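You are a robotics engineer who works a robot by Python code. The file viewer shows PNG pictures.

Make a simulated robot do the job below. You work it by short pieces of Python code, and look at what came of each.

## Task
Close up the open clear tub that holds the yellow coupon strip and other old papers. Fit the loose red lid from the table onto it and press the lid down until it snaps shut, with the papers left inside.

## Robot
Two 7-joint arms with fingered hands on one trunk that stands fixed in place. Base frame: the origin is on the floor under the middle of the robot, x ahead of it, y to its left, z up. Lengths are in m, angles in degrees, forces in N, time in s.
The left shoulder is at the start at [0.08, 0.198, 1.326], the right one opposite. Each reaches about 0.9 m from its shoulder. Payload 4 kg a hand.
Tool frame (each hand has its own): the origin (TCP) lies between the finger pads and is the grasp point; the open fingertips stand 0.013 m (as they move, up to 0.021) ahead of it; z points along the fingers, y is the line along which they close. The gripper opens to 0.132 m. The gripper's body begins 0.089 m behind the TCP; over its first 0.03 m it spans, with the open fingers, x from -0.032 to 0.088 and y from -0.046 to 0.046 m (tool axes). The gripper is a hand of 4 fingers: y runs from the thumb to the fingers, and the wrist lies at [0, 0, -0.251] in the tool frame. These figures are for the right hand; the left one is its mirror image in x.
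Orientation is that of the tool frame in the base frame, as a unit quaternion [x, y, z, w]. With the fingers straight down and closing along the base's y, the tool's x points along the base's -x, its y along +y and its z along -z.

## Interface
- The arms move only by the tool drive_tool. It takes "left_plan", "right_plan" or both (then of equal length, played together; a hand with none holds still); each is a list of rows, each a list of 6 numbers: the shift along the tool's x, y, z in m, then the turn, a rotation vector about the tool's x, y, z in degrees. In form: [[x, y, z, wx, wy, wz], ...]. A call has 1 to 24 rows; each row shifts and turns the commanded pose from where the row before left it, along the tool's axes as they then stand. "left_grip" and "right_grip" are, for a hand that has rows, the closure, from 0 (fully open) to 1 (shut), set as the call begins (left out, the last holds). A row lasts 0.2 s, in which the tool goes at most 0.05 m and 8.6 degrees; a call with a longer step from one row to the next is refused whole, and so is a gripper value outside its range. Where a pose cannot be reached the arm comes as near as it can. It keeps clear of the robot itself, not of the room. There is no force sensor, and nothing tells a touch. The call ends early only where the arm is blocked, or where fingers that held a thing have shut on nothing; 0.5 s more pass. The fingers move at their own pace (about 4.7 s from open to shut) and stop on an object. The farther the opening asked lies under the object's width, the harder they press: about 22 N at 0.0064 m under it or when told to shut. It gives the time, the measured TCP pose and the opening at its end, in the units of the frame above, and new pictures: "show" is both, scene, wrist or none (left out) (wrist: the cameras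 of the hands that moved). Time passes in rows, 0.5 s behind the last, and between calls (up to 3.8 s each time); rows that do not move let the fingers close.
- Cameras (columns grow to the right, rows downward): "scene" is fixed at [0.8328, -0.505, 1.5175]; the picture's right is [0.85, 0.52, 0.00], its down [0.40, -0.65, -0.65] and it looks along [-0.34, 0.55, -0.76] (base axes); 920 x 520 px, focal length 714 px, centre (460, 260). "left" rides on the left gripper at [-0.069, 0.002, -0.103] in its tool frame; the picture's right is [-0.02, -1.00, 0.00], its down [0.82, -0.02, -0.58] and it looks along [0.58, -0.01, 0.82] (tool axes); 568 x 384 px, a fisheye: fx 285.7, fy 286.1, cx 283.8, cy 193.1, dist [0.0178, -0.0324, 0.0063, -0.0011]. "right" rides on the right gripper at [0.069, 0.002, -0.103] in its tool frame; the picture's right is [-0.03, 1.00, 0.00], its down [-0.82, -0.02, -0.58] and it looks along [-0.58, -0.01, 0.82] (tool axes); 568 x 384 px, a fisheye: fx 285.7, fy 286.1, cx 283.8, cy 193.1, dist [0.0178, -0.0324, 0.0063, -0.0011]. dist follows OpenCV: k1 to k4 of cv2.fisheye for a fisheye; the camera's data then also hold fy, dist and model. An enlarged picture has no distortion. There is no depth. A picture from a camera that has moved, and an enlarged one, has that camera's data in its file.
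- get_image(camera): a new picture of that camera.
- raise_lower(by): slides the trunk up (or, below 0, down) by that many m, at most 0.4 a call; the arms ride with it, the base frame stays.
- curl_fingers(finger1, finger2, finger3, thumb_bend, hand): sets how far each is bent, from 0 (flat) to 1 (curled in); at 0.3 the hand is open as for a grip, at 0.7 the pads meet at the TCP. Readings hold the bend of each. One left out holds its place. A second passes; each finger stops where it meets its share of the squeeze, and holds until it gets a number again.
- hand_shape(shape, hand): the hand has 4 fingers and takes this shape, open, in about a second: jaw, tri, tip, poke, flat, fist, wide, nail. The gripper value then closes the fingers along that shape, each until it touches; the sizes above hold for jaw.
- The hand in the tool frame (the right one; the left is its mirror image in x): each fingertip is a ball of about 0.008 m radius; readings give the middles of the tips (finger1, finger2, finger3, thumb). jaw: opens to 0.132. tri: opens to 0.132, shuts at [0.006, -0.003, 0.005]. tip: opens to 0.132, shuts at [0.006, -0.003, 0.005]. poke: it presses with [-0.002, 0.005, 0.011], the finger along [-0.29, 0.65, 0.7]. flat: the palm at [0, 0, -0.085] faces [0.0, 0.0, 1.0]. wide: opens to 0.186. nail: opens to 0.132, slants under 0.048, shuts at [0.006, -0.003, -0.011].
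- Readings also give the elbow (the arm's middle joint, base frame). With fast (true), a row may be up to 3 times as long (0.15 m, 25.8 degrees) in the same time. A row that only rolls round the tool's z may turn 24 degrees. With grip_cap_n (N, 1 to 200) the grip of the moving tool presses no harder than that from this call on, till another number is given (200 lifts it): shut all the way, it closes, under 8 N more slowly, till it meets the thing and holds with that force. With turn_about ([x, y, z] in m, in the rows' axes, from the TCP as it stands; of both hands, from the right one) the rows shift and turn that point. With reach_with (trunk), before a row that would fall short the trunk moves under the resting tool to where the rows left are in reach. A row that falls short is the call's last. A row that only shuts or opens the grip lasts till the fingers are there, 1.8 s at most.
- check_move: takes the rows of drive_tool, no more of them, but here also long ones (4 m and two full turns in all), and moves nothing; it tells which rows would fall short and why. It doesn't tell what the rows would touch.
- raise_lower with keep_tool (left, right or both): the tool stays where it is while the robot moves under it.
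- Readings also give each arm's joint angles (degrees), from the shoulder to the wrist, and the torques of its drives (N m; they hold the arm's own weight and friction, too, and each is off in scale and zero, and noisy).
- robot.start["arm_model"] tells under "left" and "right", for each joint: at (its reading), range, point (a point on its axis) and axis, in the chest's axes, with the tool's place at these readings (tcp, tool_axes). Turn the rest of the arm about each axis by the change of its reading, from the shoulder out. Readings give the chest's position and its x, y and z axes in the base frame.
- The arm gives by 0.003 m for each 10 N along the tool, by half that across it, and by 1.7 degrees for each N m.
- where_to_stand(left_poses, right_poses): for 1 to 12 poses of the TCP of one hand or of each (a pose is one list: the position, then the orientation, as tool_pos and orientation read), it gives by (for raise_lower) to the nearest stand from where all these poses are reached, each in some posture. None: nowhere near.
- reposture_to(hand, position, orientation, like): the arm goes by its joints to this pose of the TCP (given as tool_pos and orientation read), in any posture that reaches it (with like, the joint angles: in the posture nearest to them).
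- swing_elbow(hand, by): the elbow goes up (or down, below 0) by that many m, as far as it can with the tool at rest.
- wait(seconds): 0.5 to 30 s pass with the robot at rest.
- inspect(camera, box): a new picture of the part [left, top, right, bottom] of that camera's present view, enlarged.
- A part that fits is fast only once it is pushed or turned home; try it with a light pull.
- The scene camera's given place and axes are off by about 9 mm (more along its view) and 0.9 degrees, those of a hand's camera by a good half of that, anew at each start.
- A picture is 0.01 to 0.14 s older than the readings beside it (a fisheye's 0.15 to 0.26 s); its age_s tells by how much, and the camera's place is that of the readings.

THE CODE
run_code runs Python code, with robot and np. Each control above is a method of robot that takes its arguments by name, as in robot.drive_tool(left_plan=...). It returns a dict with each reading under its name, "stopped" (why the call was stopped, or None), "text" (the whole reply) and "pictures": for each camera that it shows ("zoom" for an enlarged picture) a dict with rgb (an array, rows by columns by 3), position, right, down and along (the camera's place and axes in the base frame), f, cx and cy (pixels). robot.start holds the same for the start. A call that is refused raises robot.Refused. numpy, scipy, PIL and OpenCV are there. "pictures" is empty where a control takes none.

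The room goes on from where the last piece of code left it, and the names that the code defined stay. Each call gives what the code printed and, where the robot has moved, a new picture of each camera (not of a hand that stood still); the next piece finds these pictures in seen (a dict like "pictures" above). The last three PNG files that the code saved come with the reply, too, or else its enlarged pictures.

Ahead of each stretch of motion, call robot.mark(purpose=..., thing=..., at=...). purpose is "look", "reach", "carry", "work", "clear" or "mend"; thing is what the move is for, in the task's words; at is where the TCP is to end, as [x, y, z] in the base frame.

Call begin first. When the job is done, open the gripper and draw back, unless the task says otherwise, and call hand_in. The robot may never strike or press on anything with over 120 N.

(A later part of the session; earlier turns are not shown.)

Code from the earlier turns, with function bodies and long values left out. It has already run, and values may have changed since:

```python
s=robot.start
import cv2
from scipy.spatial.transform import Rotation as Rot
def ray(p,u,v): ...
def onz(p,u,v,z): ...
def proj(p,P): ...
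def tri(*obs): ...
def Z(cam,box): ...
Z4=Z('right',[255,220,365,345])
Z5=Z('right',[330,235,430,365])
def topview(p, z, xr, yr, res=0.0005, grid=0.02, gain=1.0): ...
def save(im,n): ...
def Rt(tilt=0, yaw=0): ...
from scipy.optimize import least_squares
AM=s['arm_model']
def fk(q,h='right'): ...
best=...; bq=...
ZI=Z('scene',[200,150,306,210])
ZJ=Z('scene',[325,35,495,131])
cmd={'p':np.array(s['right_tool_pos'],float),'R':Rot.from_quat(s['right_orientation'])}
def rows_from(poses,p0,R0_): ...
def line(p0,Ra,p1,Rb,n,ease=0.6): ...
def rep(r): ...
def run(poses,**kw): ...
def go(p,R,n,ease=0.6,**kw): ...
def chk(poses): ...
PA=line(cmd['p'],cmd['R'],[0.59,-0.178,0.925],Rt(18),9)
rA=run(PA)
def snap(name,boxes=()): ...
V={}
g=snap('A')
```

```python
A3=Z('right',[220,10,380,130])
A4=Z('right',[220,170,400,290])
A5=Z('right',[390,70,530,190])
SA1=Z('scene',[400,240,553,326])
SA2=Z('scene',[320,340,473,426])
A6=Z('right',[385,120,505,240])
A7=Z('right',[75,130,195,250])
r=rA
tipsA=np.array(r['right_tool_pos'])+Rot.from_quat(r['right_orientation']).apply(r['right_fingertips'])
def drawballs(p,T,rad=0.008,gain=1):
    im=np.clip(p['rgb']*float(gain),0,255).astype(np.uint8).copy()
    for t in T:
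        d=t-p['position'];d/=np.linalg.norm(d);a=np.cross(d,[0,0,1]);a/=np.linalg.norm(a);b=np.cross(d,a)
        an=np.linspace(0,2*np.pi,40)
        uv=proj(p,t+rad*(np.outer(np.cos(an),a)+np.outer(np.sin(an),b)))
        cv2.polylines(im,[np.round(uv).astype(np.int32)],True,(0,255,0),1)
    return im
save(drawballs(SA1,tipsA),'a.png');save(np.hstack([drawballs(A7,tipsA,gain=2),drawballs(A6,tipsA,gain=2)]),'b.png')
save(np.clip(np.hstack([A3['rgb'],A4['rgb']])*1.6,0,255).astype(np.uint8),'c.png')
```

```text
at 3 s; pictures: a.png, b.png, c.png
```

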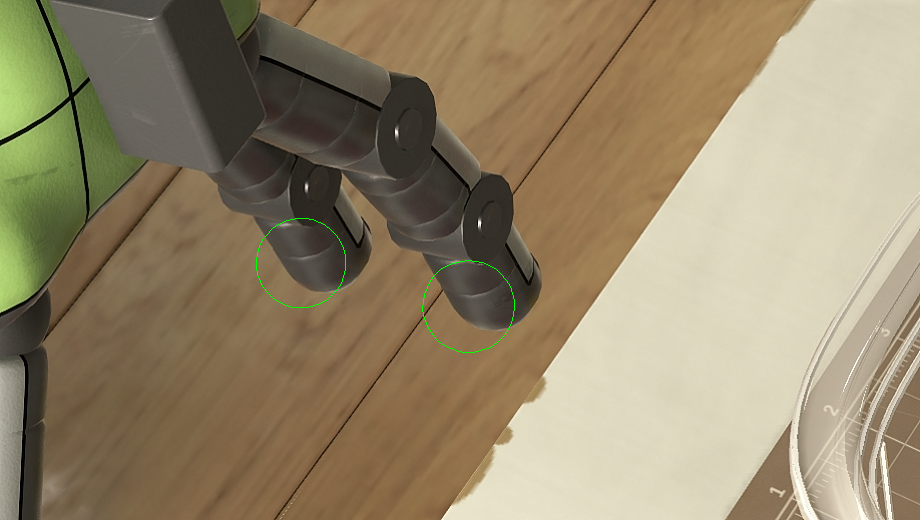

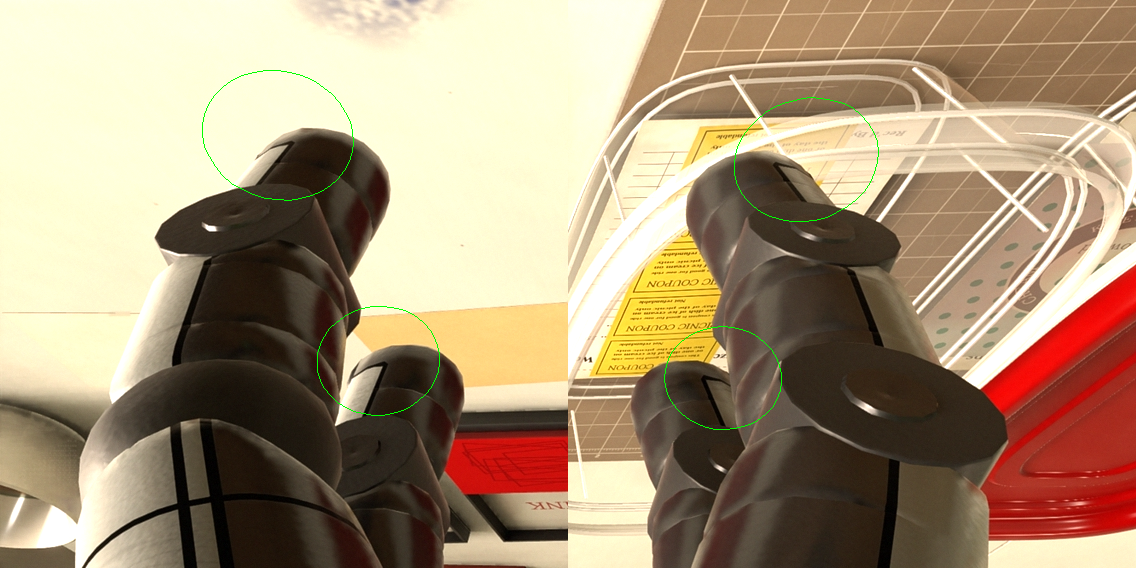

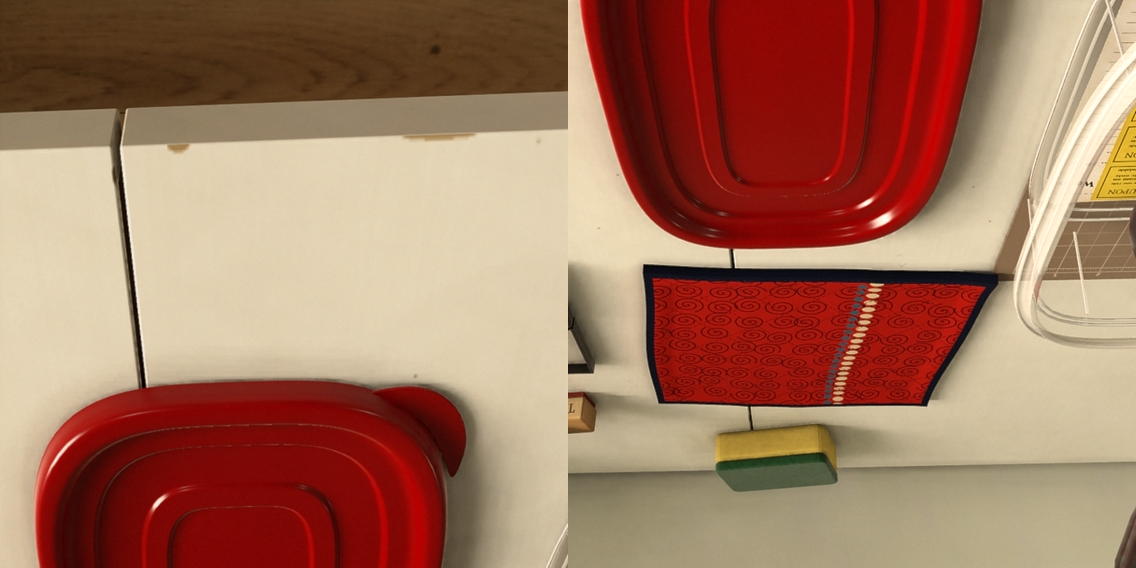

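```python
r=robot.raise_lower(by=-0.25,keep_tool='right'); rep(r); print(r['text'][:200])
r=robot.hand_shape(shape='wide',hand='right'); rep(r); rA2=r
snap('A2')
W1=Z('right',[340,60,520,240])
W2=Z('right',[420,90,560,230])
W3=Z('right',[20,100,160,240])
W4=Z('right',[190,70,400,270])
PB=line(cmd['p'],cmd['R'],[0.735,-0.168,0.855],Rt(32),7)
chk(PB)
```

```text
t 6.9 stopped None pos [0.5872, -0.1757, 0.9286] err [-0.0028  0.0023  0.0036] rot err [0.1132 0.0547 0.0179]
 w 0.1318 jaw [0.3, 0.3, 0.3, 0.3] q [-3.0, 0.5, 55.0, 70.3, 126.4, 138.2, 39.9] tq [-0.77, 12.65, 13.0, 5.86, -0.08, -0.17, -0.11] chest [0.003, -0.0002, 1.2521] elbow [0.2407, -0.189, 1.0181]
 tips tool [[0.0184, 0.0742, 0.0045], [-0.018, 0.0741, 0.0049], [-0.0185, -0.0735, 0.0051], [0.0176, -0.0743, 0.005]]
 tips base [[0.5711, -0.1015, 0.9188], [0.6058, -0.1016, 0.9296], [0.6064, -0.2492, 0.9293], [0.572, -0.25, 0.9183]]
time_s: 6.9
left_tool_pos: [0.371, 0.1185, 0.8846]
left_orientation: [0.0, 1.0, 0.0, -0.001]
left_gripper_width: 0.1316
left_shape: jaw
left_bend: [0.3, 0.3, 0.3, 0.3]
left_fingertips: [[-0.0178, 0.07
t 7.8 stopped None pos [0.5872, -0.1757, 0.9286] err [-0.0028  0.0023  0.0036] rot err [0.1132 0.0547 0.0179]
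 w 0.186 wide [0.02, 0.02, 0.02, 0.0] q [-3.0, 0.5, 55.0, 70.3, 126.4, 138.2, 39.9] tq [-0.62, 12.87, 12.8, 5.68, -0.01, -0.19, -0.15] chest [0.003, -0.0002, 1.2521] elbow [0.2407, -0.189, 1.0181]
 tips tool [[0.0179, 0.1023, -0.0117], [-0.0183, 0.1016, -0.0127], [-0.0188, -0.1017, -0.0125], [0.0178, -0.1013, -0.0142]]
 tips base [[0.5665, -0.0734, 0.9344], [0.6007, -0.0741, 0.9465], [0.6013, -0.2774, 0.9461], [0.5659, -0.277, 0.9364]]
every row is in reach
right fingertips at the last pose, as now bent (base frame): [[0.71, -0.064, 0.86], [0.741, -0.064, 0.879], [0.741, -0.268, 0.879], [0.709, -0.267, 0.861]]
at 8 s; pictures: scene, right, left, 077_zoom.png, 078_zoom.png, 079_zoom.png
```

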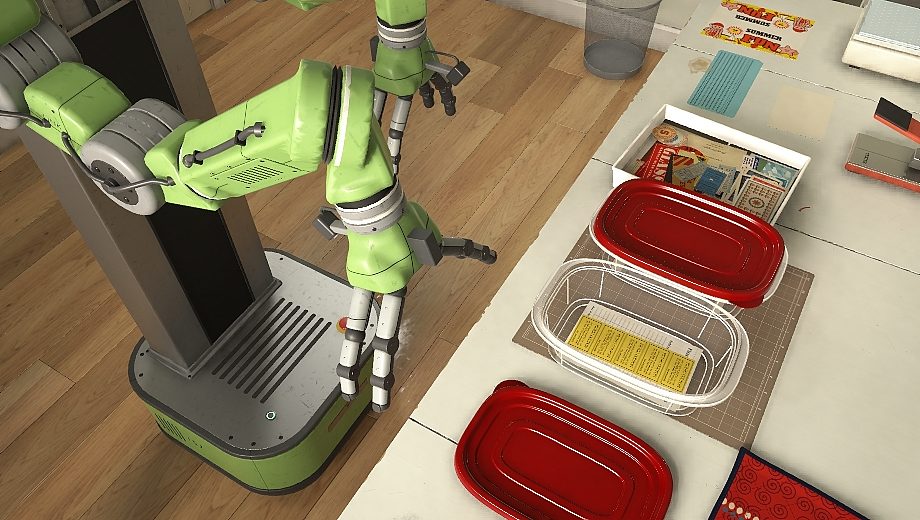

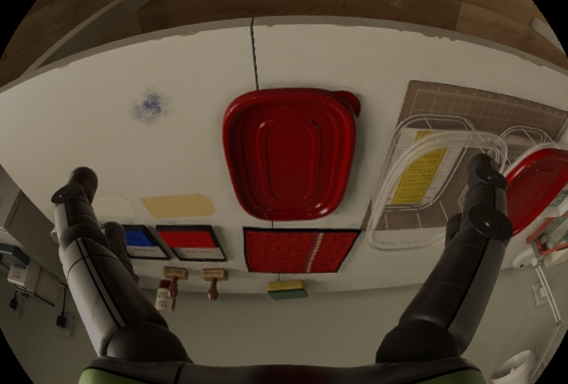

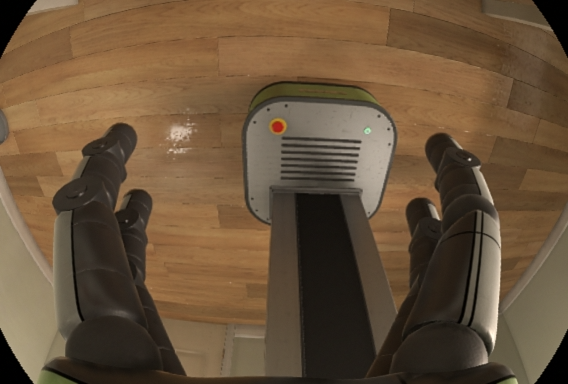

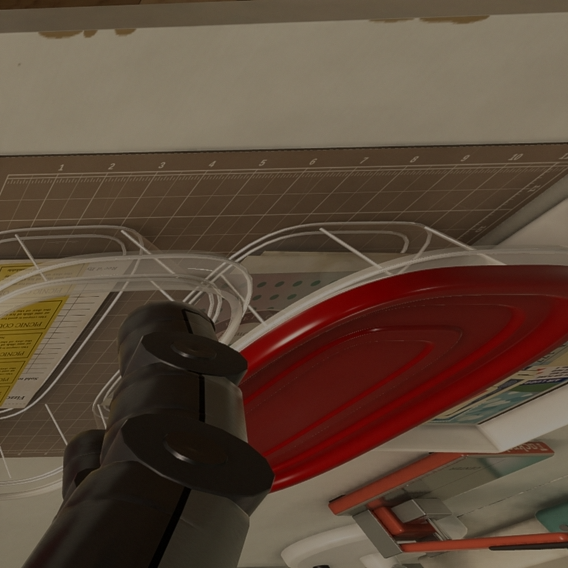

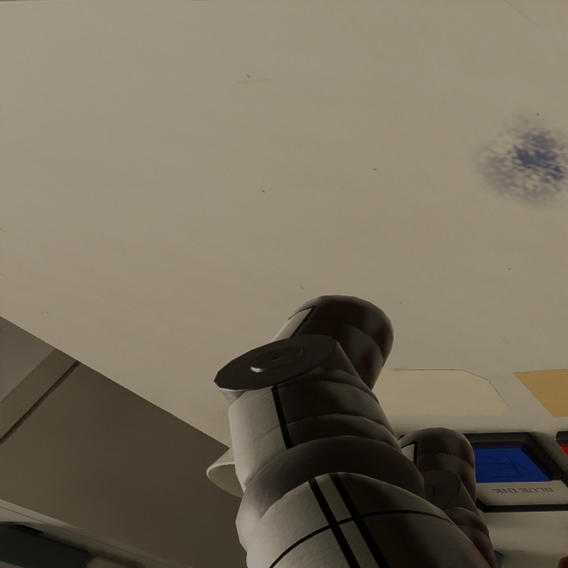

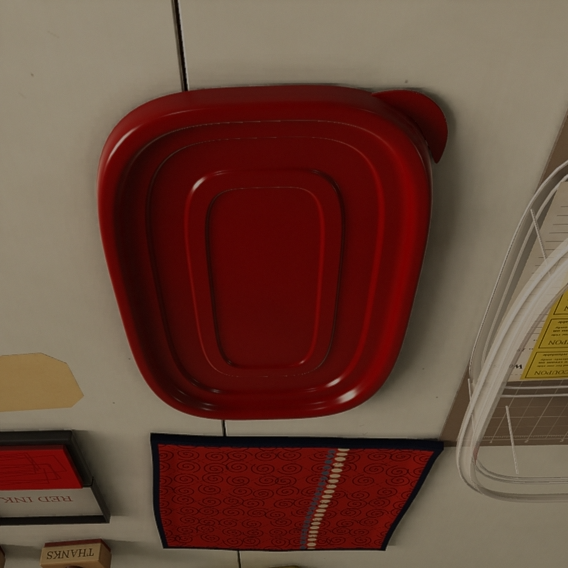

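```python
ZS=Z('scene',[380,230,880,520])
save(topview(ZS,0.767,(0.55,0.95),(-0.28,0.22),grid=0),'a.png')
save(topview(W1,0.767,(0.55,0.95),(-0.28,0.22),gain=1.6,grid=0),'b.png')
save(np.clip(W1['rgb']*1.6,0,255).astype(np.uint8),'c.png')
```

```text
at 8 s; pictures: a.png, b.png, c.png
```

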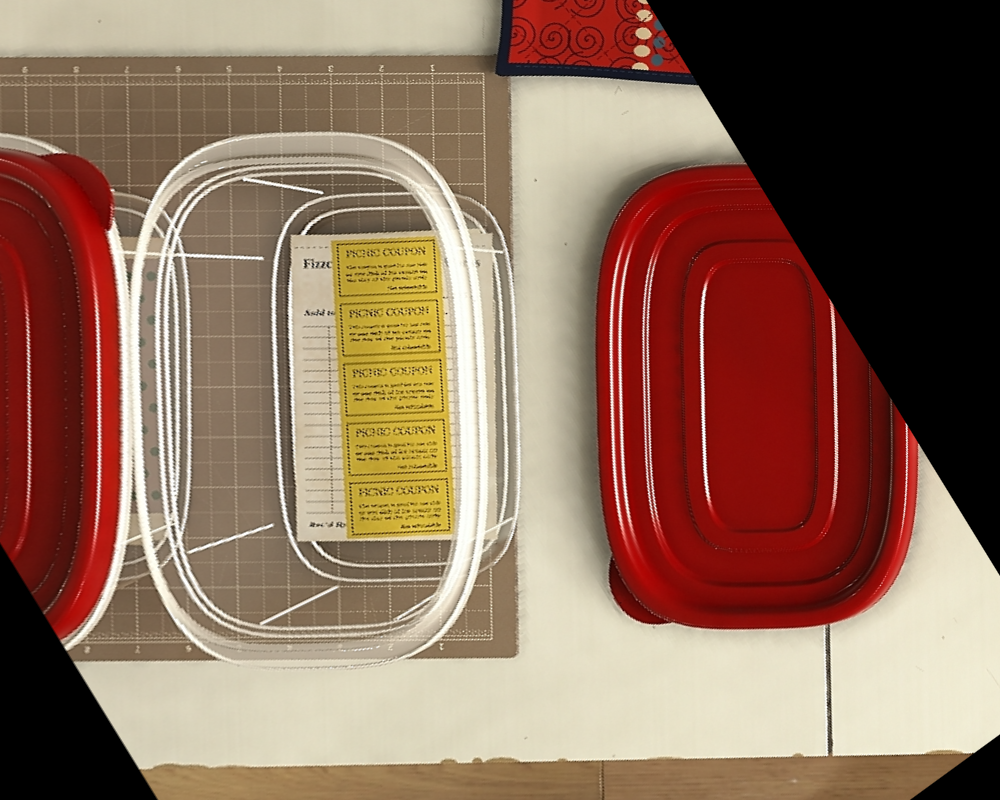

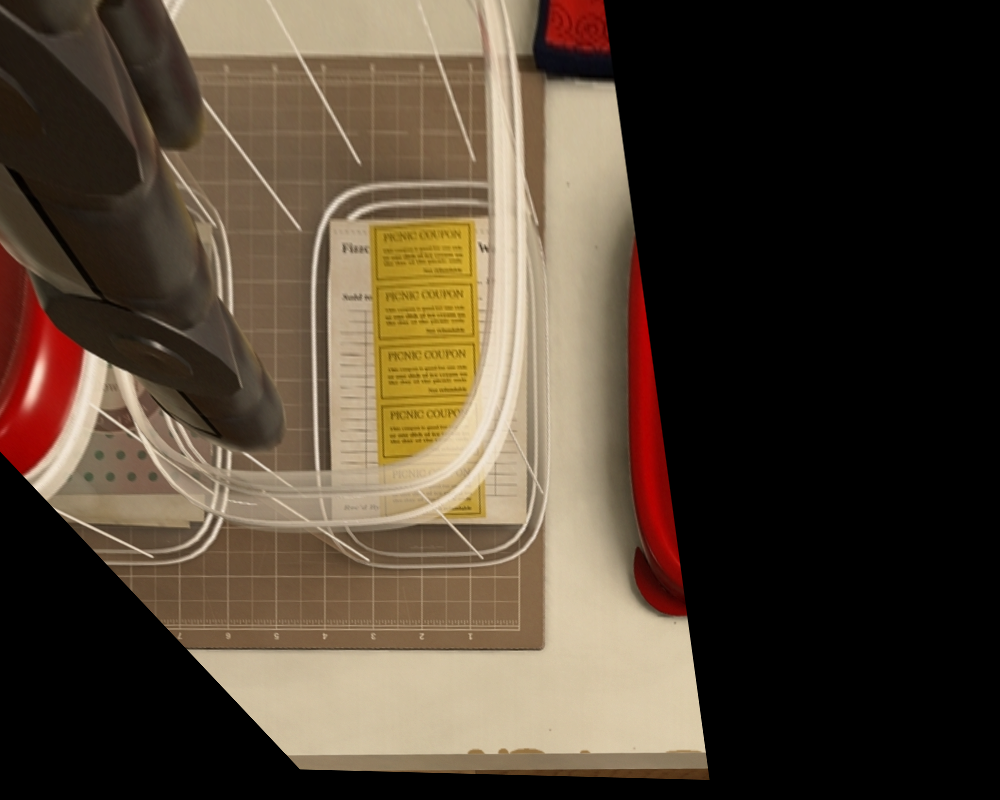

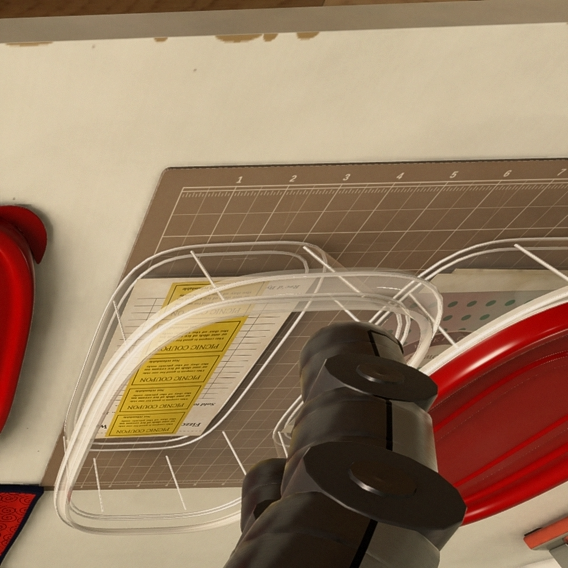

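```python
def tv2px(p,z,c,r_,xr=(0.55,0.95),yr=(-0.28,0.22),res=0.0005):
    return proj(p,np.array([xr[1]-r_*res,yr[1]-c*res,z]))[0]
def patch(p,P,half,res=0.00025):
    return topview(p,P[2],(P[0]-half,P[0]+half+1e-9),(P[1]-half,P[1]+half+1e-9),res=res,grid=0)
def prep(im,sig=2.0):
    g=cv2.cvtColor(im,cv2.COLOR_RGB2GRAY).astype(np.float32)
    return cv2.GaussianBlur(g,(0,0),sig)-cv2.GaussianBlur(g,(0,0),12)
def match(pa,Pa,pb,Pb,half=0.008,srch=0.004,res=0.00025,sig=2.0):
    a=prep(patch(pa,Pa,half+0.006),sig)[24:-24,24:-24];b=prep(patch(pb,Pb,half+srch+0.006),sig)[24:-24,24:-24]
    m=cv2.matchTemplate(b,a,cv2.TM_CCOEFF_NORMED);i,j=np.unravel_index(m.argmax(),m.shape)
    di=dj=0
    if 0<i<m.shape[0]-1: di=0.5*(m[i-1,j]-m[i+1,j])/(m[i-1,j]-2*m[i,j]+m[i+1,j])
    if 0<j<m.shape[1]-1: dj=0.5*(m[i,j-1]-m[i,j+1])/(m[i,j-1]-2*m[i,j]+m[i,j+1])
    Q=np.array(Pb,float);Q[0]-=(i+di-(m.shape[0]-1)/2)*res;Q[1]-=(j+dj-(m.shape[1]-1)/2)*res
    return Q,m.max()
# a mosaic of sharp scene tiles for later use
ST=[]
for v in range(150,470,70):
    for u in range(340,800,130):
        ST.append(Z('scene',[u,v,u+160,min(v+90,520)]))
HT=[]
for v in (0,70,140):
    for u in (190,270,350,430):
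        HT.append(Z('right',[u,v,u+120,v+120]))
def best_tile(T,P):
    b=None;bd=-1e9
    for p in T:
        u,v=proj(p,P)[0];h,w=p['rgb'].shape[:2];d=min(u,w-u,v,h-v)
        if d>bd: bd=d;b=p
    return b,bd
def mosaic(T,z,xr,yr,res=0.0005,gain=1.0,fix=lambda p:p):
    xs=np.arange(xr[1],xr[0],-res); ys=np.arange(yr[1],yr[0],-res);Y,X=np.meshgrid(ys,xs)
    P=np.stack([X.ravel(),Y.ravel(),np.full(X.size,z)],1);out=np.zeros(X.shape+(3,),np.uint8);bd=np.zeros(X.shape)
    for p in T:
        uv=proj(fix(p),P).astype(np.float32);u=uv[:,0].reshape(X.shape);v=uv[:,1].reshape(X.shape);h,w=p['rgb'].shape[:2]
        d=np.minimum(np.minimum(u,w-1-u),np.minimum(v,h-1-v));m=d>bd
        if m.any():
            im=cv2.remap(cv2.GaussianBlur(np.ascontiguousarray(p['rgb']),(0,0),0.8),u,v,cv2.INTER_LINEAR);out[m]=im[m];bd[m]=d[m]
    return np.clip(out*gain,0,255).astype(np.uint8)
save(mosaic(ST,0.767,(0.55,0.95),(-0.28,0.22)),'a.png')
save(mosaic(HT,0.767,(0.55,0.95),(-0.28,0.22),gain=1.5),'b.png')
save(mosaic([Z4,Z5],0.767,(0.55,0.95),(-0.28,0.22),gain=1.5),'c.png')
```

```text
at 8 s; pictures: a.png, b.png, c.png
```

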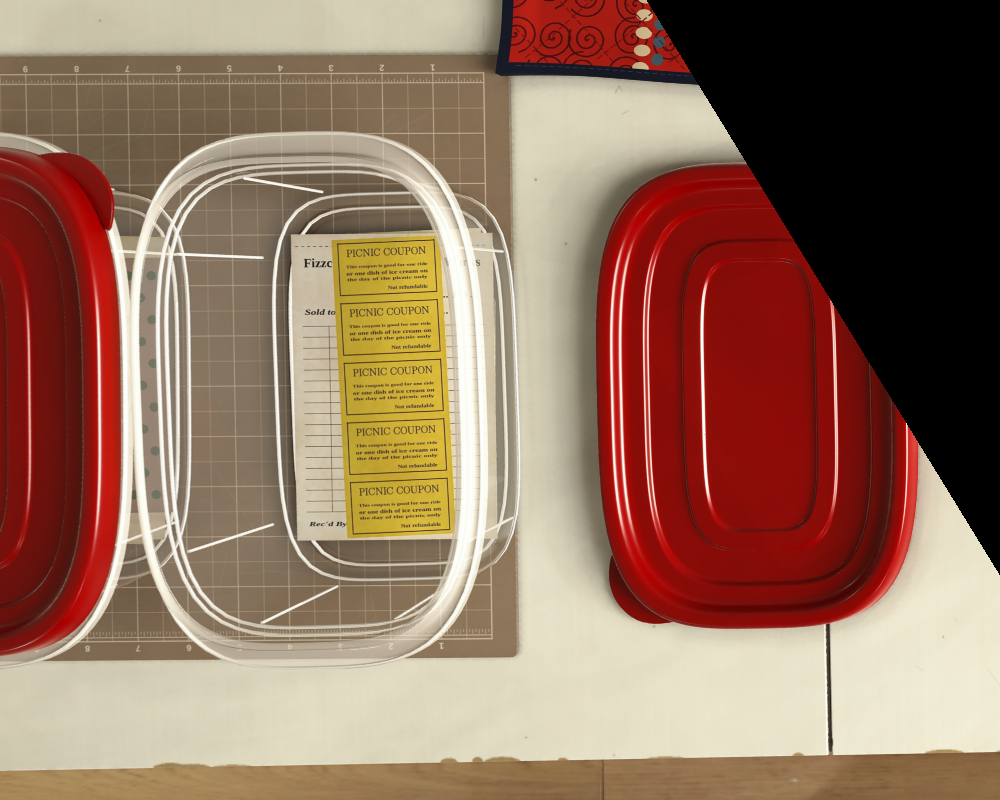

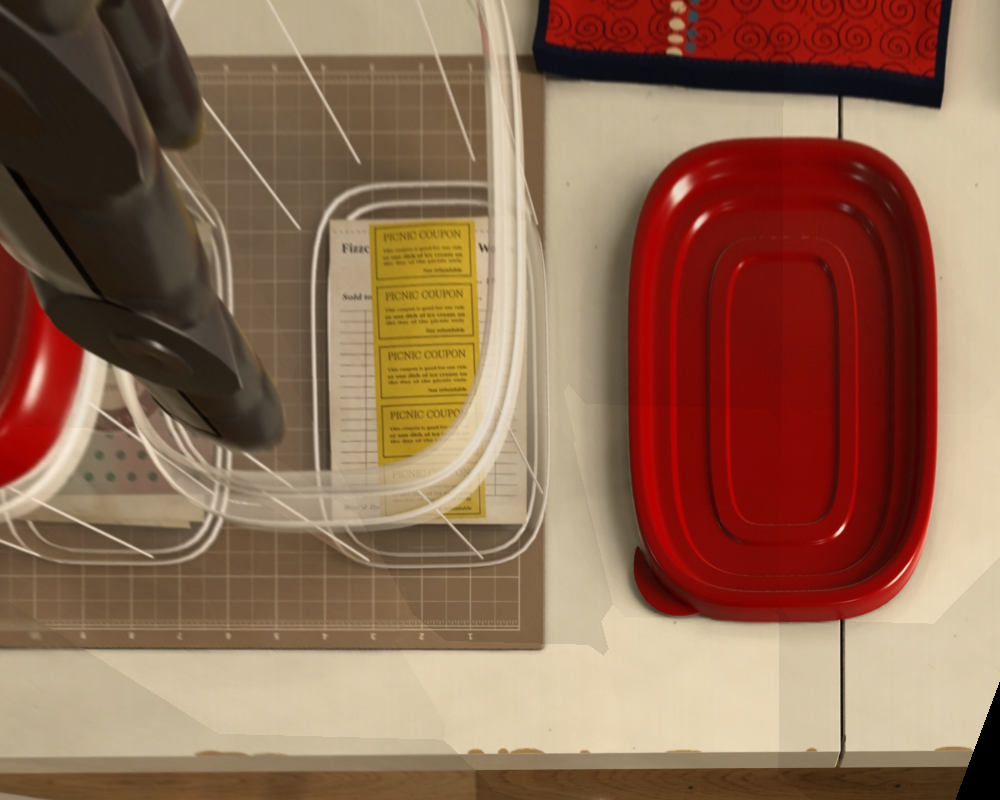

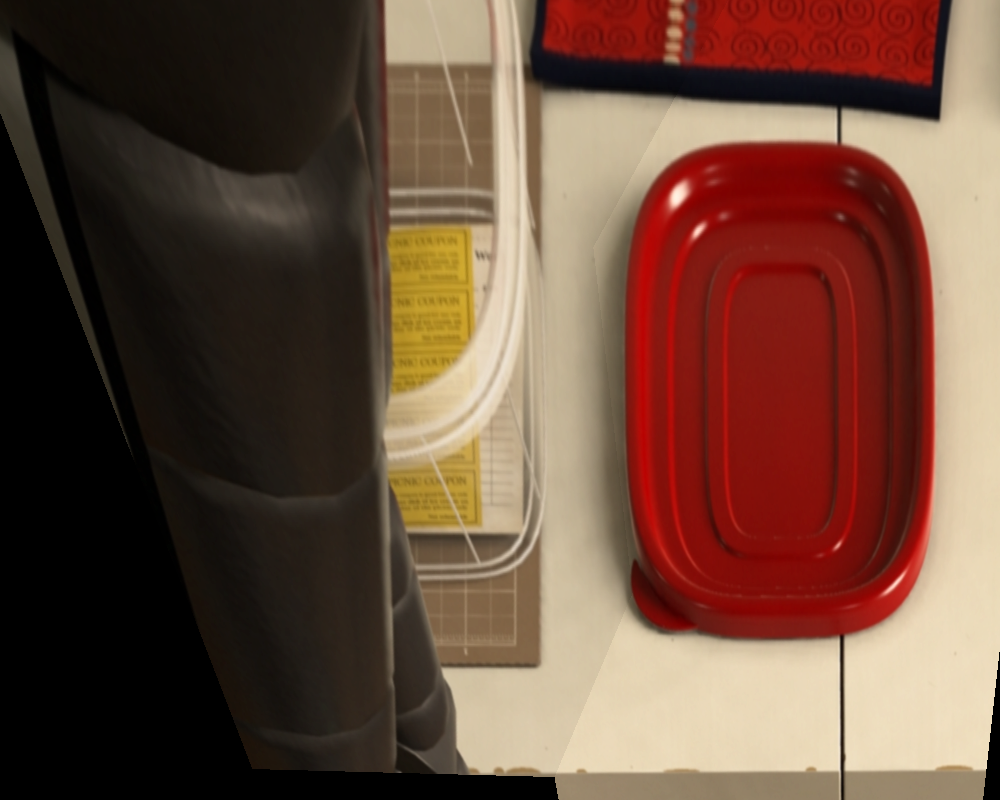

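```python
def tvP(c,r_,z=0.767): return np.array([0.95-r_*0.0005,0.22-c*0.0005,z])
F={ # name: (kind, scene, A2, view0)
'st1':('t',(798,755),(811,749),(811,769)),
'st2':('t',(944,751),(955,748),(955,768)),
'st4':('t',(563,760),(585,752),(582,771)),
'st5':('t',(477,761),(504,751),(498,770)),
'st6':('t',(449,762),(476,752),None),
'sp1':('t',(537,179),(568,184),(564,196)),
'gc':('m',(492,639),(519,629),(514,644)),
'n1':('m',(441,647),(470,636),(466,652)),
'n6':('m',(190,649),(228,637),None),
'n7':('m',(139,649),(179,636),None),
'n8':('m',(88,650),(130,636),None),
'f1':('m',(432,67),(470,68),(465,77)),
'f3':('m',(331,68),(372,68),None),
'f4':('m',(280,68),(323,68),None),
'rib1':('f',(323,192),(360,162),None),
'rib2':('f',(263,258),(300,230),None),
'rib3':('f',(338,587),(368,560),None),
'cp1':('f',(332,240),(370,225),None),
'cp2':('f',(393,370),(415,354),None),
'pp1':('f',(291,235),(330,221),None),
}
VT={'S':ST,'A2':HT,'0':[Z4,Z5]}
OBS=[] # (name, view, picture, u, v, sigma_m)
KIND={}
for n,(k,a,b,c) in F.items():
    KIND[n]=k
    Pb=tvP(*b);pb,_=best_tile(HT,Pb);OBS.append((n,'A2',pb,*proj(pb,Pb)[0],0.0003))
    for vn,q in (('S',a),('0',c)):
        if q is None: continue
        P=tvP(*q);p,d=best_tile(VT[vn],P);sg=0.0006
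        if k=='m' or n in('sp1','cp2'):
            Q,sc=match(pb,Pb,p,P,half=0.004,srch=0.002)
            print(n,vn,(Q-P)[:2]*1000,round(float(sc),2),round(d))
            if sc>0.6: P=Q;sg=0.0003
        OBS.append((n,vn,p,*proj(p,P)[0],sg))
def tipsof(r,h='right'):
    R=Rot.from_quat(r[h+'_orientation']);return np.array(r[h+'_tool_pos'])+R.apply(r[h+'_fingertips']),R.apply([0,0,1])
t0,z0=tipsof(s);tl,zl=tipsof(s,'left');ta,za=tipsof(rA)
TIP=[(ZI,402,272,t0[0],z0,'0'),(ZI,620,365,t0[1],z0,'0'),(ZJ,667,123,tl[0],zl,'L'),(ZJ,542,83,tl[1],zl,'L'),(SA1,328,249,ta[0],za,'A'),(SA1,497,287,ta[1],za,'A')]
def fixcam(p,view,C):
    q=dict(p);A=np.stack([p['right'],p['down'],p['along']],1)
    U,_,Vt=np.linalg.svd(A);A=U@Vt
    if view=='S':
        pos=p['position']+C['S'][:3];A=Rot.from_rotvec(C['S'][3:]).as_matrix()@A
    else:
        pos=p['position']+A@C['H'][:3];A=A@Rot.from_rotvec(C['H'][3:]).as_matrix()
        if view in C: pos=pos+C[view][:3];A=Rot.from_rotvec(C[view][3:]).as_matrix()@A
    q['position']=pos;q['right'],q['down'],q['along']=A.T;return q
HTIP=[]
def BA(verbose=True):
    names=sorted({o[0] for o in OBS});views=sorted({o[1] for o in OBS if o[1]!='S'}|{t[5] for t in TIP})
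    def unpack(x):
        C={'S':x[:6],'H':x[6:12],'zt':x[12],'zm':x[13],'dz':x[14]};i=15
        for v in views: C[v]=x[i:i+6];i+=6
        return C,{n:x[i+3*j:i+3*j+3] for j,n in enumerate(names)}
    x0=np.r_[np.zeros(12),0.76,0.762,0,np.zeros(6*len(views)),np.concatenate([tri(*[(o[2],o[3],o[4]) for o in OBS if o[0]==n])[0] for n in names])]
    def res(x):
        C,P=unpack(x);r=[]
        for n,v,p,u,w,sg in OBS:
            q=fixcam(p,v,C);d=np.linalg.norm(P[n]-q['position']);r+=list((proj(q,P[n])[0]-[u,w])/p['f']*d/sg)
        for p,u,w,t,zz,v in TIP:
            q=fixcam(p,'S',C);X=t+C[v][:3]+zz*C['dz'];d=np.linalg.norm(X-q['position']);r+=list((proj(q,X)[0]-[u,w])/p['f']*d/0.0007)
        for p,u,w,t,zz in HTIP:
            q=fixcam(p,'x',C);X=t+zz*C['dz'];d=np.linalg.norm(X-q['position']);r+=list((proj(q,X)[0]-[u,w])/p['f']*d/0.001)
        for n in names:
            if KIND[n]=='t': r.append((P[n][2]-C['zt'])/0.0002)
            if KIND[n]=='m': r.append((P[n][2]-C['zm'])/0.0001)
        r+=list(C['S'][:3]/0.007)+list(C['S'][3:]/0.01)+list(C['H'][:3]/0.004)+list(C['H'][3:]/0.006)+[(C['zm']-C['zt']-0.002)/0.001,C['dz']/0.001]
        for v in views: r+=list(C[v][:3]/0.001)+list(C[v][3:]/0.002)
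        return np.array(r)
    so=least_squares(res,x0,x_scale=0.001,loss='soft_l1',f_scale=2.0)
    C,P=unpack(so.x);cov=np.linalg.inv(so.jac.T@so.jac);sd=np.sqrt(np.diag(cov))
    if verbose:
        print('cost',so.cost,len(so.fun),len(so.x));print(C);print('sd',sd[:15]);print({n:P[n] for n in names})
        print([(o[0],o[1],so.fun[2*i:2*i+2].round(1).tolist()) for i,o in enumerate(OBS) if np.abs(so.fun[2*i:2*i+2]).max()>2])
        print(so.fun[2*len(OBS):2*len(OBS)+2*len(TIP)+2*len(HTIP)].round(1))
    return C,P
C,PT=BA()
q6=fixcam(A6,'x',C);q7=fixcam(A7,'x',C)
save(np.hstack([drawballs(q7,ta,gain=2),drawballs(q6,ta,gain=2)]),'b.png')
```

```text
sp1 S [-0.2596  0.6071] 0.97 69
sp1 0 [ 0.0911 -0.4273] 0.93 149
gc S [0.5832 0.1149] 0.98 251
gc 0 [ 0.0915 -0.4776] 0.98 96
n1 S [ 0.6054 -0.2294] 0.7 180
n1 0 [0.54   0.3043] 0.97 90
n6 S [-0.0914  0.9426] 0.81 219
n7 S [0.3313 0.8101] 0.93 152
n8 S [0.519  0.9517] 0.91 85
f1 S [-0.5903 -0.1152] 0.92 132
f1 0 [-0.067  -0.5564] 0.96 193
f3 S [-0.119  0.194] 0.94 190
f4 S [-0.2674  0.1979] 0.93 99
cp2 S [ 0.1965 -2.    ] 0.66 143
cost 56.95264889015415 160 99
{'S': array([ 0.0021, -0.0085,  0.0055, -0.0078,  0.0133, -0.0146]), 'H': array([-0.0015,  0.001 , -0.0121,  0.0065,  0.0004,  0.005 ]), 'zt': np.float64(0.7661328569480985), 'zm': np.float64(0.7680782758896787), 'dz': np.float64(0.0003458321552705596), '0': array([ 0.0008,  0.0004, -0.0006, -0.0014, -0.0001,  0.0008]), 'A': array([-0.,  0.,  0.,  0.,  0., -0.]), 'A2': array([-0.0006,  0.0001,  0.0007,  0.0022,  0.0008, -0.0007]), 'L': array([-0.0002, -0.0004, -0.0002,  0.    ,  0.    , -0.    ])}
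sd [0.0033 0.0029 0.0032 0.0037 0.0031 0.0031 0.0018 0.0035 0.0014 0.0019
 0.003  0.0028 0.0041 0.0041 0.001 ]
{'cp1': array([0.8302, 0.0363, 0.7723]), 'cp2': array([0.7628, 0.0117, 0.7741]), 'f1': array([ 0.9152, -0.0122,  0.7681]), 'f3': array([0.9159, 0.0382, 0.7681]), 'f4': array([0.9162, 0.0635, 0.7681]), 'gc': array([ 0.6292, -0.0353,  0.7681]), 'n1': array([ 0.6257, -0.0099,  0.7681]), 'n6': array([0.6261, 0.1162, 0.7681]), 'n7': array([0.6268, 0.1417, 0.7681]), 'n8': array([0.627 , 0.1673, 0.7681]), 'pp1': array([0.833 , 0.057 , 0.7719]), 'rib1': array([0.854 , 0.0367, 0.7772]), 'rib2': array([0.8218, 0.0674, 0.7767]), 'rib3': array([0.6582, 0.0345, 0.7773]), 'sp1': array([ 0.859 , -0.0612,  0.7661]), 'st1': array([ 0.5671, -0.1859,  0.7661]), 'st2': array([ 0.5673, -0.2603,  0.7661]), 'st4': array([ 0.5663, -0.0682,  0.7661]), 'st5': array([ 0.567 , -0.0258,  0.7661]), 'st6': array([ 0.5666, -0.0112,  0.7662])}
[('cp2', 'A2', [-2.7, -0.8]), ('cp2', 'S', [0.8, -21.4])]
[ 0.1 -0.6 -0.8  0.6 -0.4 -0.2  0.6  0.   0.3 -0.1 -0.3  0.1]
at 8 s; pictures: b.png
```

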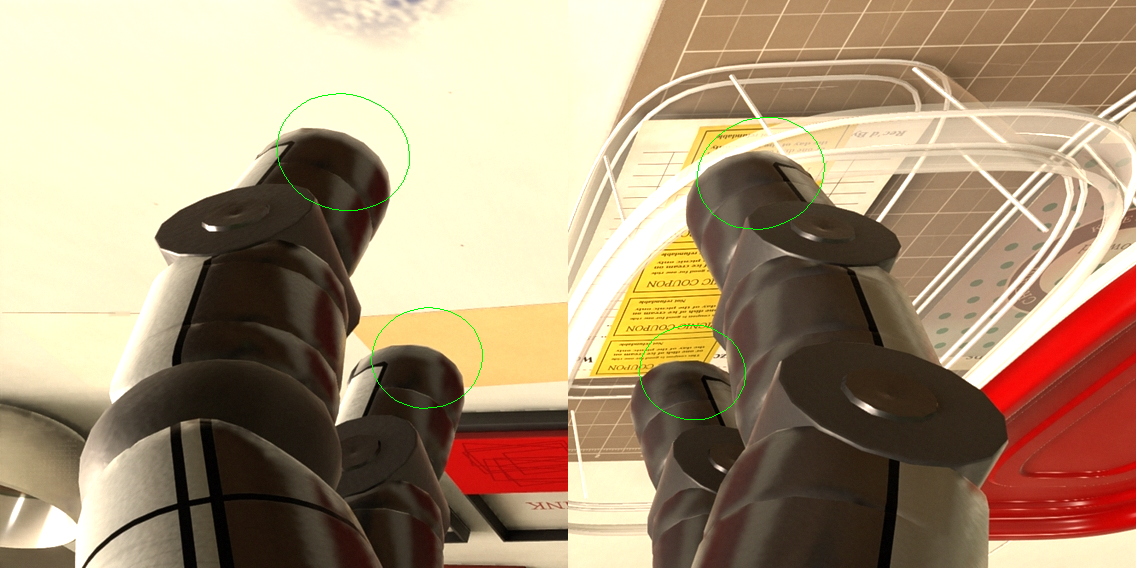

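```python
OBS=[o for o in OBS if o[0]!='cp2']
HTIP=[(A7,323,187,ta[3],za),(A7,407,395,ta[2],za),(A6,182,208,ta[0],za),(A6,116,407,ta[1],za)]
C,PT=BA()
fS=lambda p:fixcam(p,'S',C); fA=lambda p:fixcam(p,'A2',C)
def addgrid(im,xr,yr,res=0.0005,grid=0.02):
    ov=im.copy()
    X=np.arange(np.ceil(xr[0]/grid)*grid,xr[1],grid);Y=np.arange(np.ceil(yr[0]/grid)*grid,yr[1],grid)
    for x in X: r=int(round((xr[1]-x)/res)); cv2.line(ov,(0,r),(im.shape[1],r),(0,255,255),1)
    for y in Y: c=int(round((yr[1]-y)/res)); cv2.line(ov,(c,0),(c,im.shape[0]),(0,255,255),1)
    im=cv2.addWeighted(im,0.75,ov,0.25,0)
    for x in X: r=int(round((xr[1]-x)/res)); cv2.putText(im,'%.2f'%x,(0,r),0,0.35,(0,0,255),1)
    for y in Y: c=int(round((yr[1]-y)/res)); cv2.putText(im,'%.2f'%y,(c-14,10),0,0.33,(0,0,255),1)
    return im
xr=(0.61,0.90);yr=(-0.10,0.12)
for nm,z in (('a',0.838),('b',0.846)):
    save(np.hstack([addgrid(mosaic(ST,z,xr,yr,res=0.0004,fix=fS),xr,yr,0.0004),addgrid(mosaic(HT,z,xr,yr,res=0.0004,gain=1.5,fix=fA),xr,yr,0.0004)]),nm+'.png')
```

```text
cost 16.563600752520166 164 96
{'S': array([ 0.0026, -0.0079,  0.006 , -0.0087,  0.0132, -0.0138]), 'H': array([ 0.0006, -0.0045, -0.0107,  0.0059,  0.0012,  0.0048]), 'zt': np.float64(0.7601239555920651), 'zm': np.float64(0.7621287420597745), 'dz': np.float64(0.00017336855164944777), '0': array([ 0.0008,  0.0003, -0.0008, -0.0012, -0.0004,  0.0009]), 'A': array([ 0.0002, -0.    , -0.0001, -0.    , -0.    , -0.    ]), 'A2': array([-0.0009,  0.0004,  0.0015,  0.0023,  0.0007, -0.0007]), 'L': array([-0.0002, -0.0006, -0.0005,  0.    , -0.    , -0.    ])}
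sd [0.0032 0.0028 0.003  0.0034 0.003  0.0029 0.0006 0.0008 0.001  0.0018
 0.0028 0.0025 0.0018 0.0018 0.001 ]
{'cp1': array([0.8304, 0.0407, 0.7664]), 'f1': array([ 0.9161, -0.0081,  0.7621]), 'f3': array([0.9168, 0.0427, 0.7621]), 'f4': array([0.917 , 0.0682, 0.7621]), 'gc': array([ 0.6278, -0.0317,  0.7621]), 'n1': array([ 0.6242, -0.0061,  0.7621]), 'n6': array([0.6246, 0.1209, 0.7621]), 'n7': array([0.6253, 0.1466, 0.7621]), 'n8': array([0.6254, 0.1724, 0.7621]), 'pp1': array([0.8331, 0.0615, 0.766 ]), 'rib1': array([0.8543, 0.0411, 0.7713]), 'rib2': array([0.8219, 0.072 , 0.7708]), 'rib3': array([0.657 , 0.0387, 0.7714]), 'sp1': array([ 0.8594, -0.0575,  0.7601]), 'st1': array([ 0.5654, -0.1834,  0.7601]), 'st2': array([ 0.5656, -0.2582,  0.7601]), 'st4': array([ 0.5645, -0.0649,  0.7601]), 'st5': array([ 0.5652, -0.0221,  0.7601]), 'st6': array([ 0.5647, -0.0075,  0.7601])}
[]
[ 0.1 -0.8 -0.9  0.4 -0.3 -0.3  0.7 -0.1  0.2 -0.2 -0.4  0.1  0.1  0.5
  0.5 -0.6 -0.3  0.2 -0.5 -0.5]
at 8 s; pictures: a.png, b.png
```

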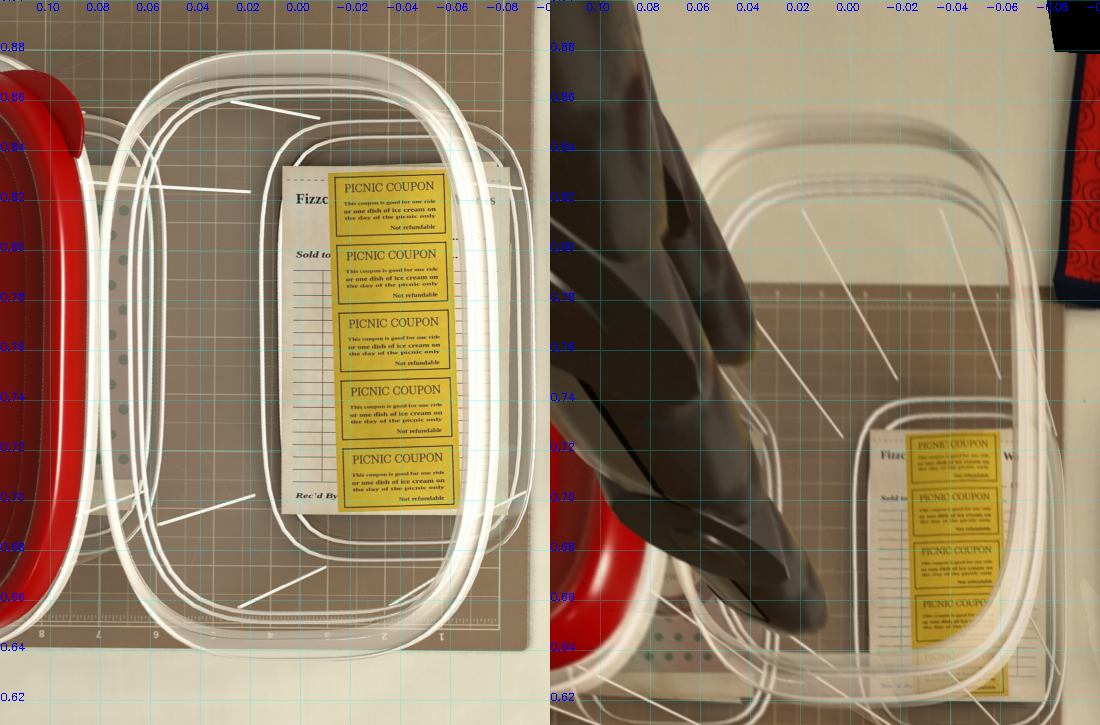

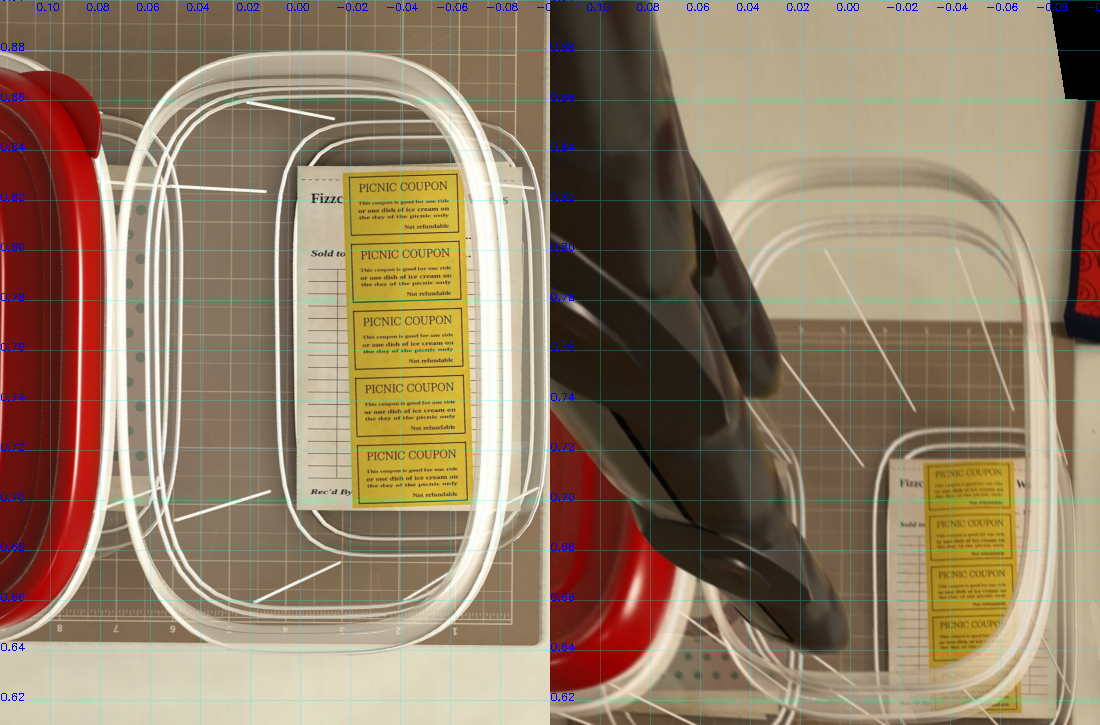

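```python
for nm,z in (('a',0.822),('b',0.831)):
    save(np.hstack([addgrid(mosaic(ST,z,xr,yr,res=0.0004,fix=fS),xr,yr,0.0004),addgrid(mosaic(HT,z,xr,yr,res=0.0004,gain=1.5,fix=fA),xr,yr,0.0004)]),nm+'.png')
yr2=(-0.27,-0.05);z=0.772
save(np.hstack([addgrid(mosaic(ST,z,xr,yr2,res=0.0004,fix=fS),xr,yr2,0.0004),addgrid(mosaic(HT,z,xr,yr2,res=0.0004,gain=1.5,fix=fA),xr,yr2,0.0004)]),'c.png')
```

```text
at 8 s; pictures: a.png, b.png, c.png
```

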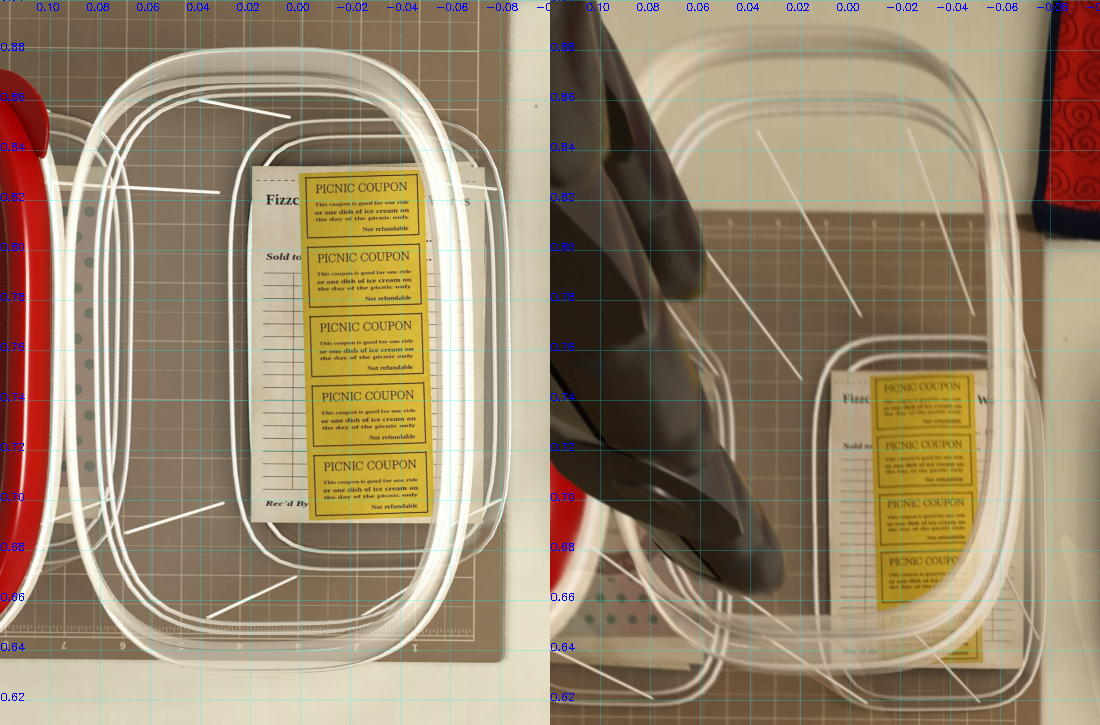

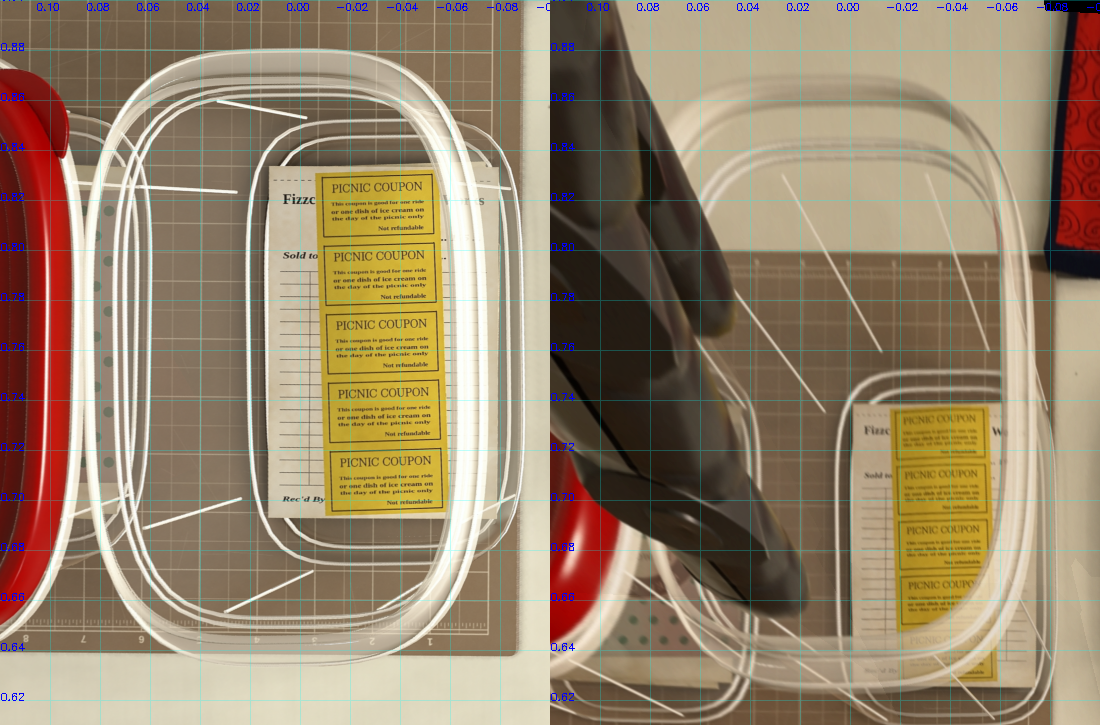

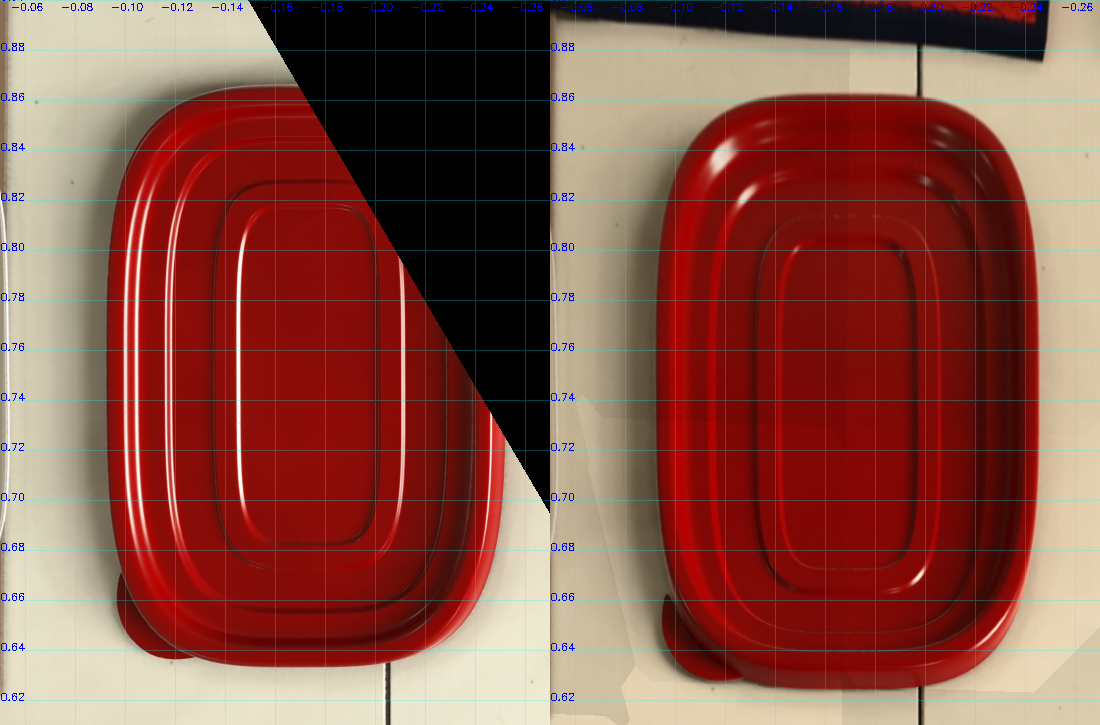

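```python
cmd['p']=np.array([0.5874,-0.1756,0.9282])
robot.mark(purpose='reach',thing='loose red lid',at=[0.765,-0.169,0.778])
rB=go([0.757,-0.175,0.922],Rt(32),7,right_grip=0.11)
def tiles(us,vs,sz=130):
    return [Z('right',[u,v,min(u+sz,568),min(v+sz,384)]) for v in vs for u in us]
snap('B');HTB=tiles((130,230,330,430),(0,90))
SB1=Z('scene',[540,270,700,360]);SB2=Z('scene',[470,400,630,490])
```

```text
t 9.6 stopped None pos [0.7584, -0.1761, 0.9217] err [ 0.0014 -0.0011 -0.0003] rot err [-0.252   0.4241  0.047 ]
 w 0.1662 wide [0.15, 0.15, 0.15, 0.05] q [-2.3, 31.5, 26.3, 55.2, 148.9, 97.6, 62.2] tq [-1.13, 18.21, 14.07, 6.63, 0.01, -0.51, -0.11] chest [0.0033, -0.0003, 1.2535] elbow [0.3283, -0.1874, 1.048]
 tips tool [[0.0176, 0.0912, -0.0056], [-0.0184, 0.091, -0.0054], [-0.0178, -0.0911, -0.0056], [0.0184, -0.09, -0.0062]]
 tips base [[0.7404, -0.0849, 0.9169], [0.7712, -0.085, 0.9355], [0.7707, -0.2671, 0.9362], [0.7396, -0.2661, 0.9177]]
at 10 s; pictures: scene, right, 124_zoom.png, 125_zoom.png, 126_zoom.png
```

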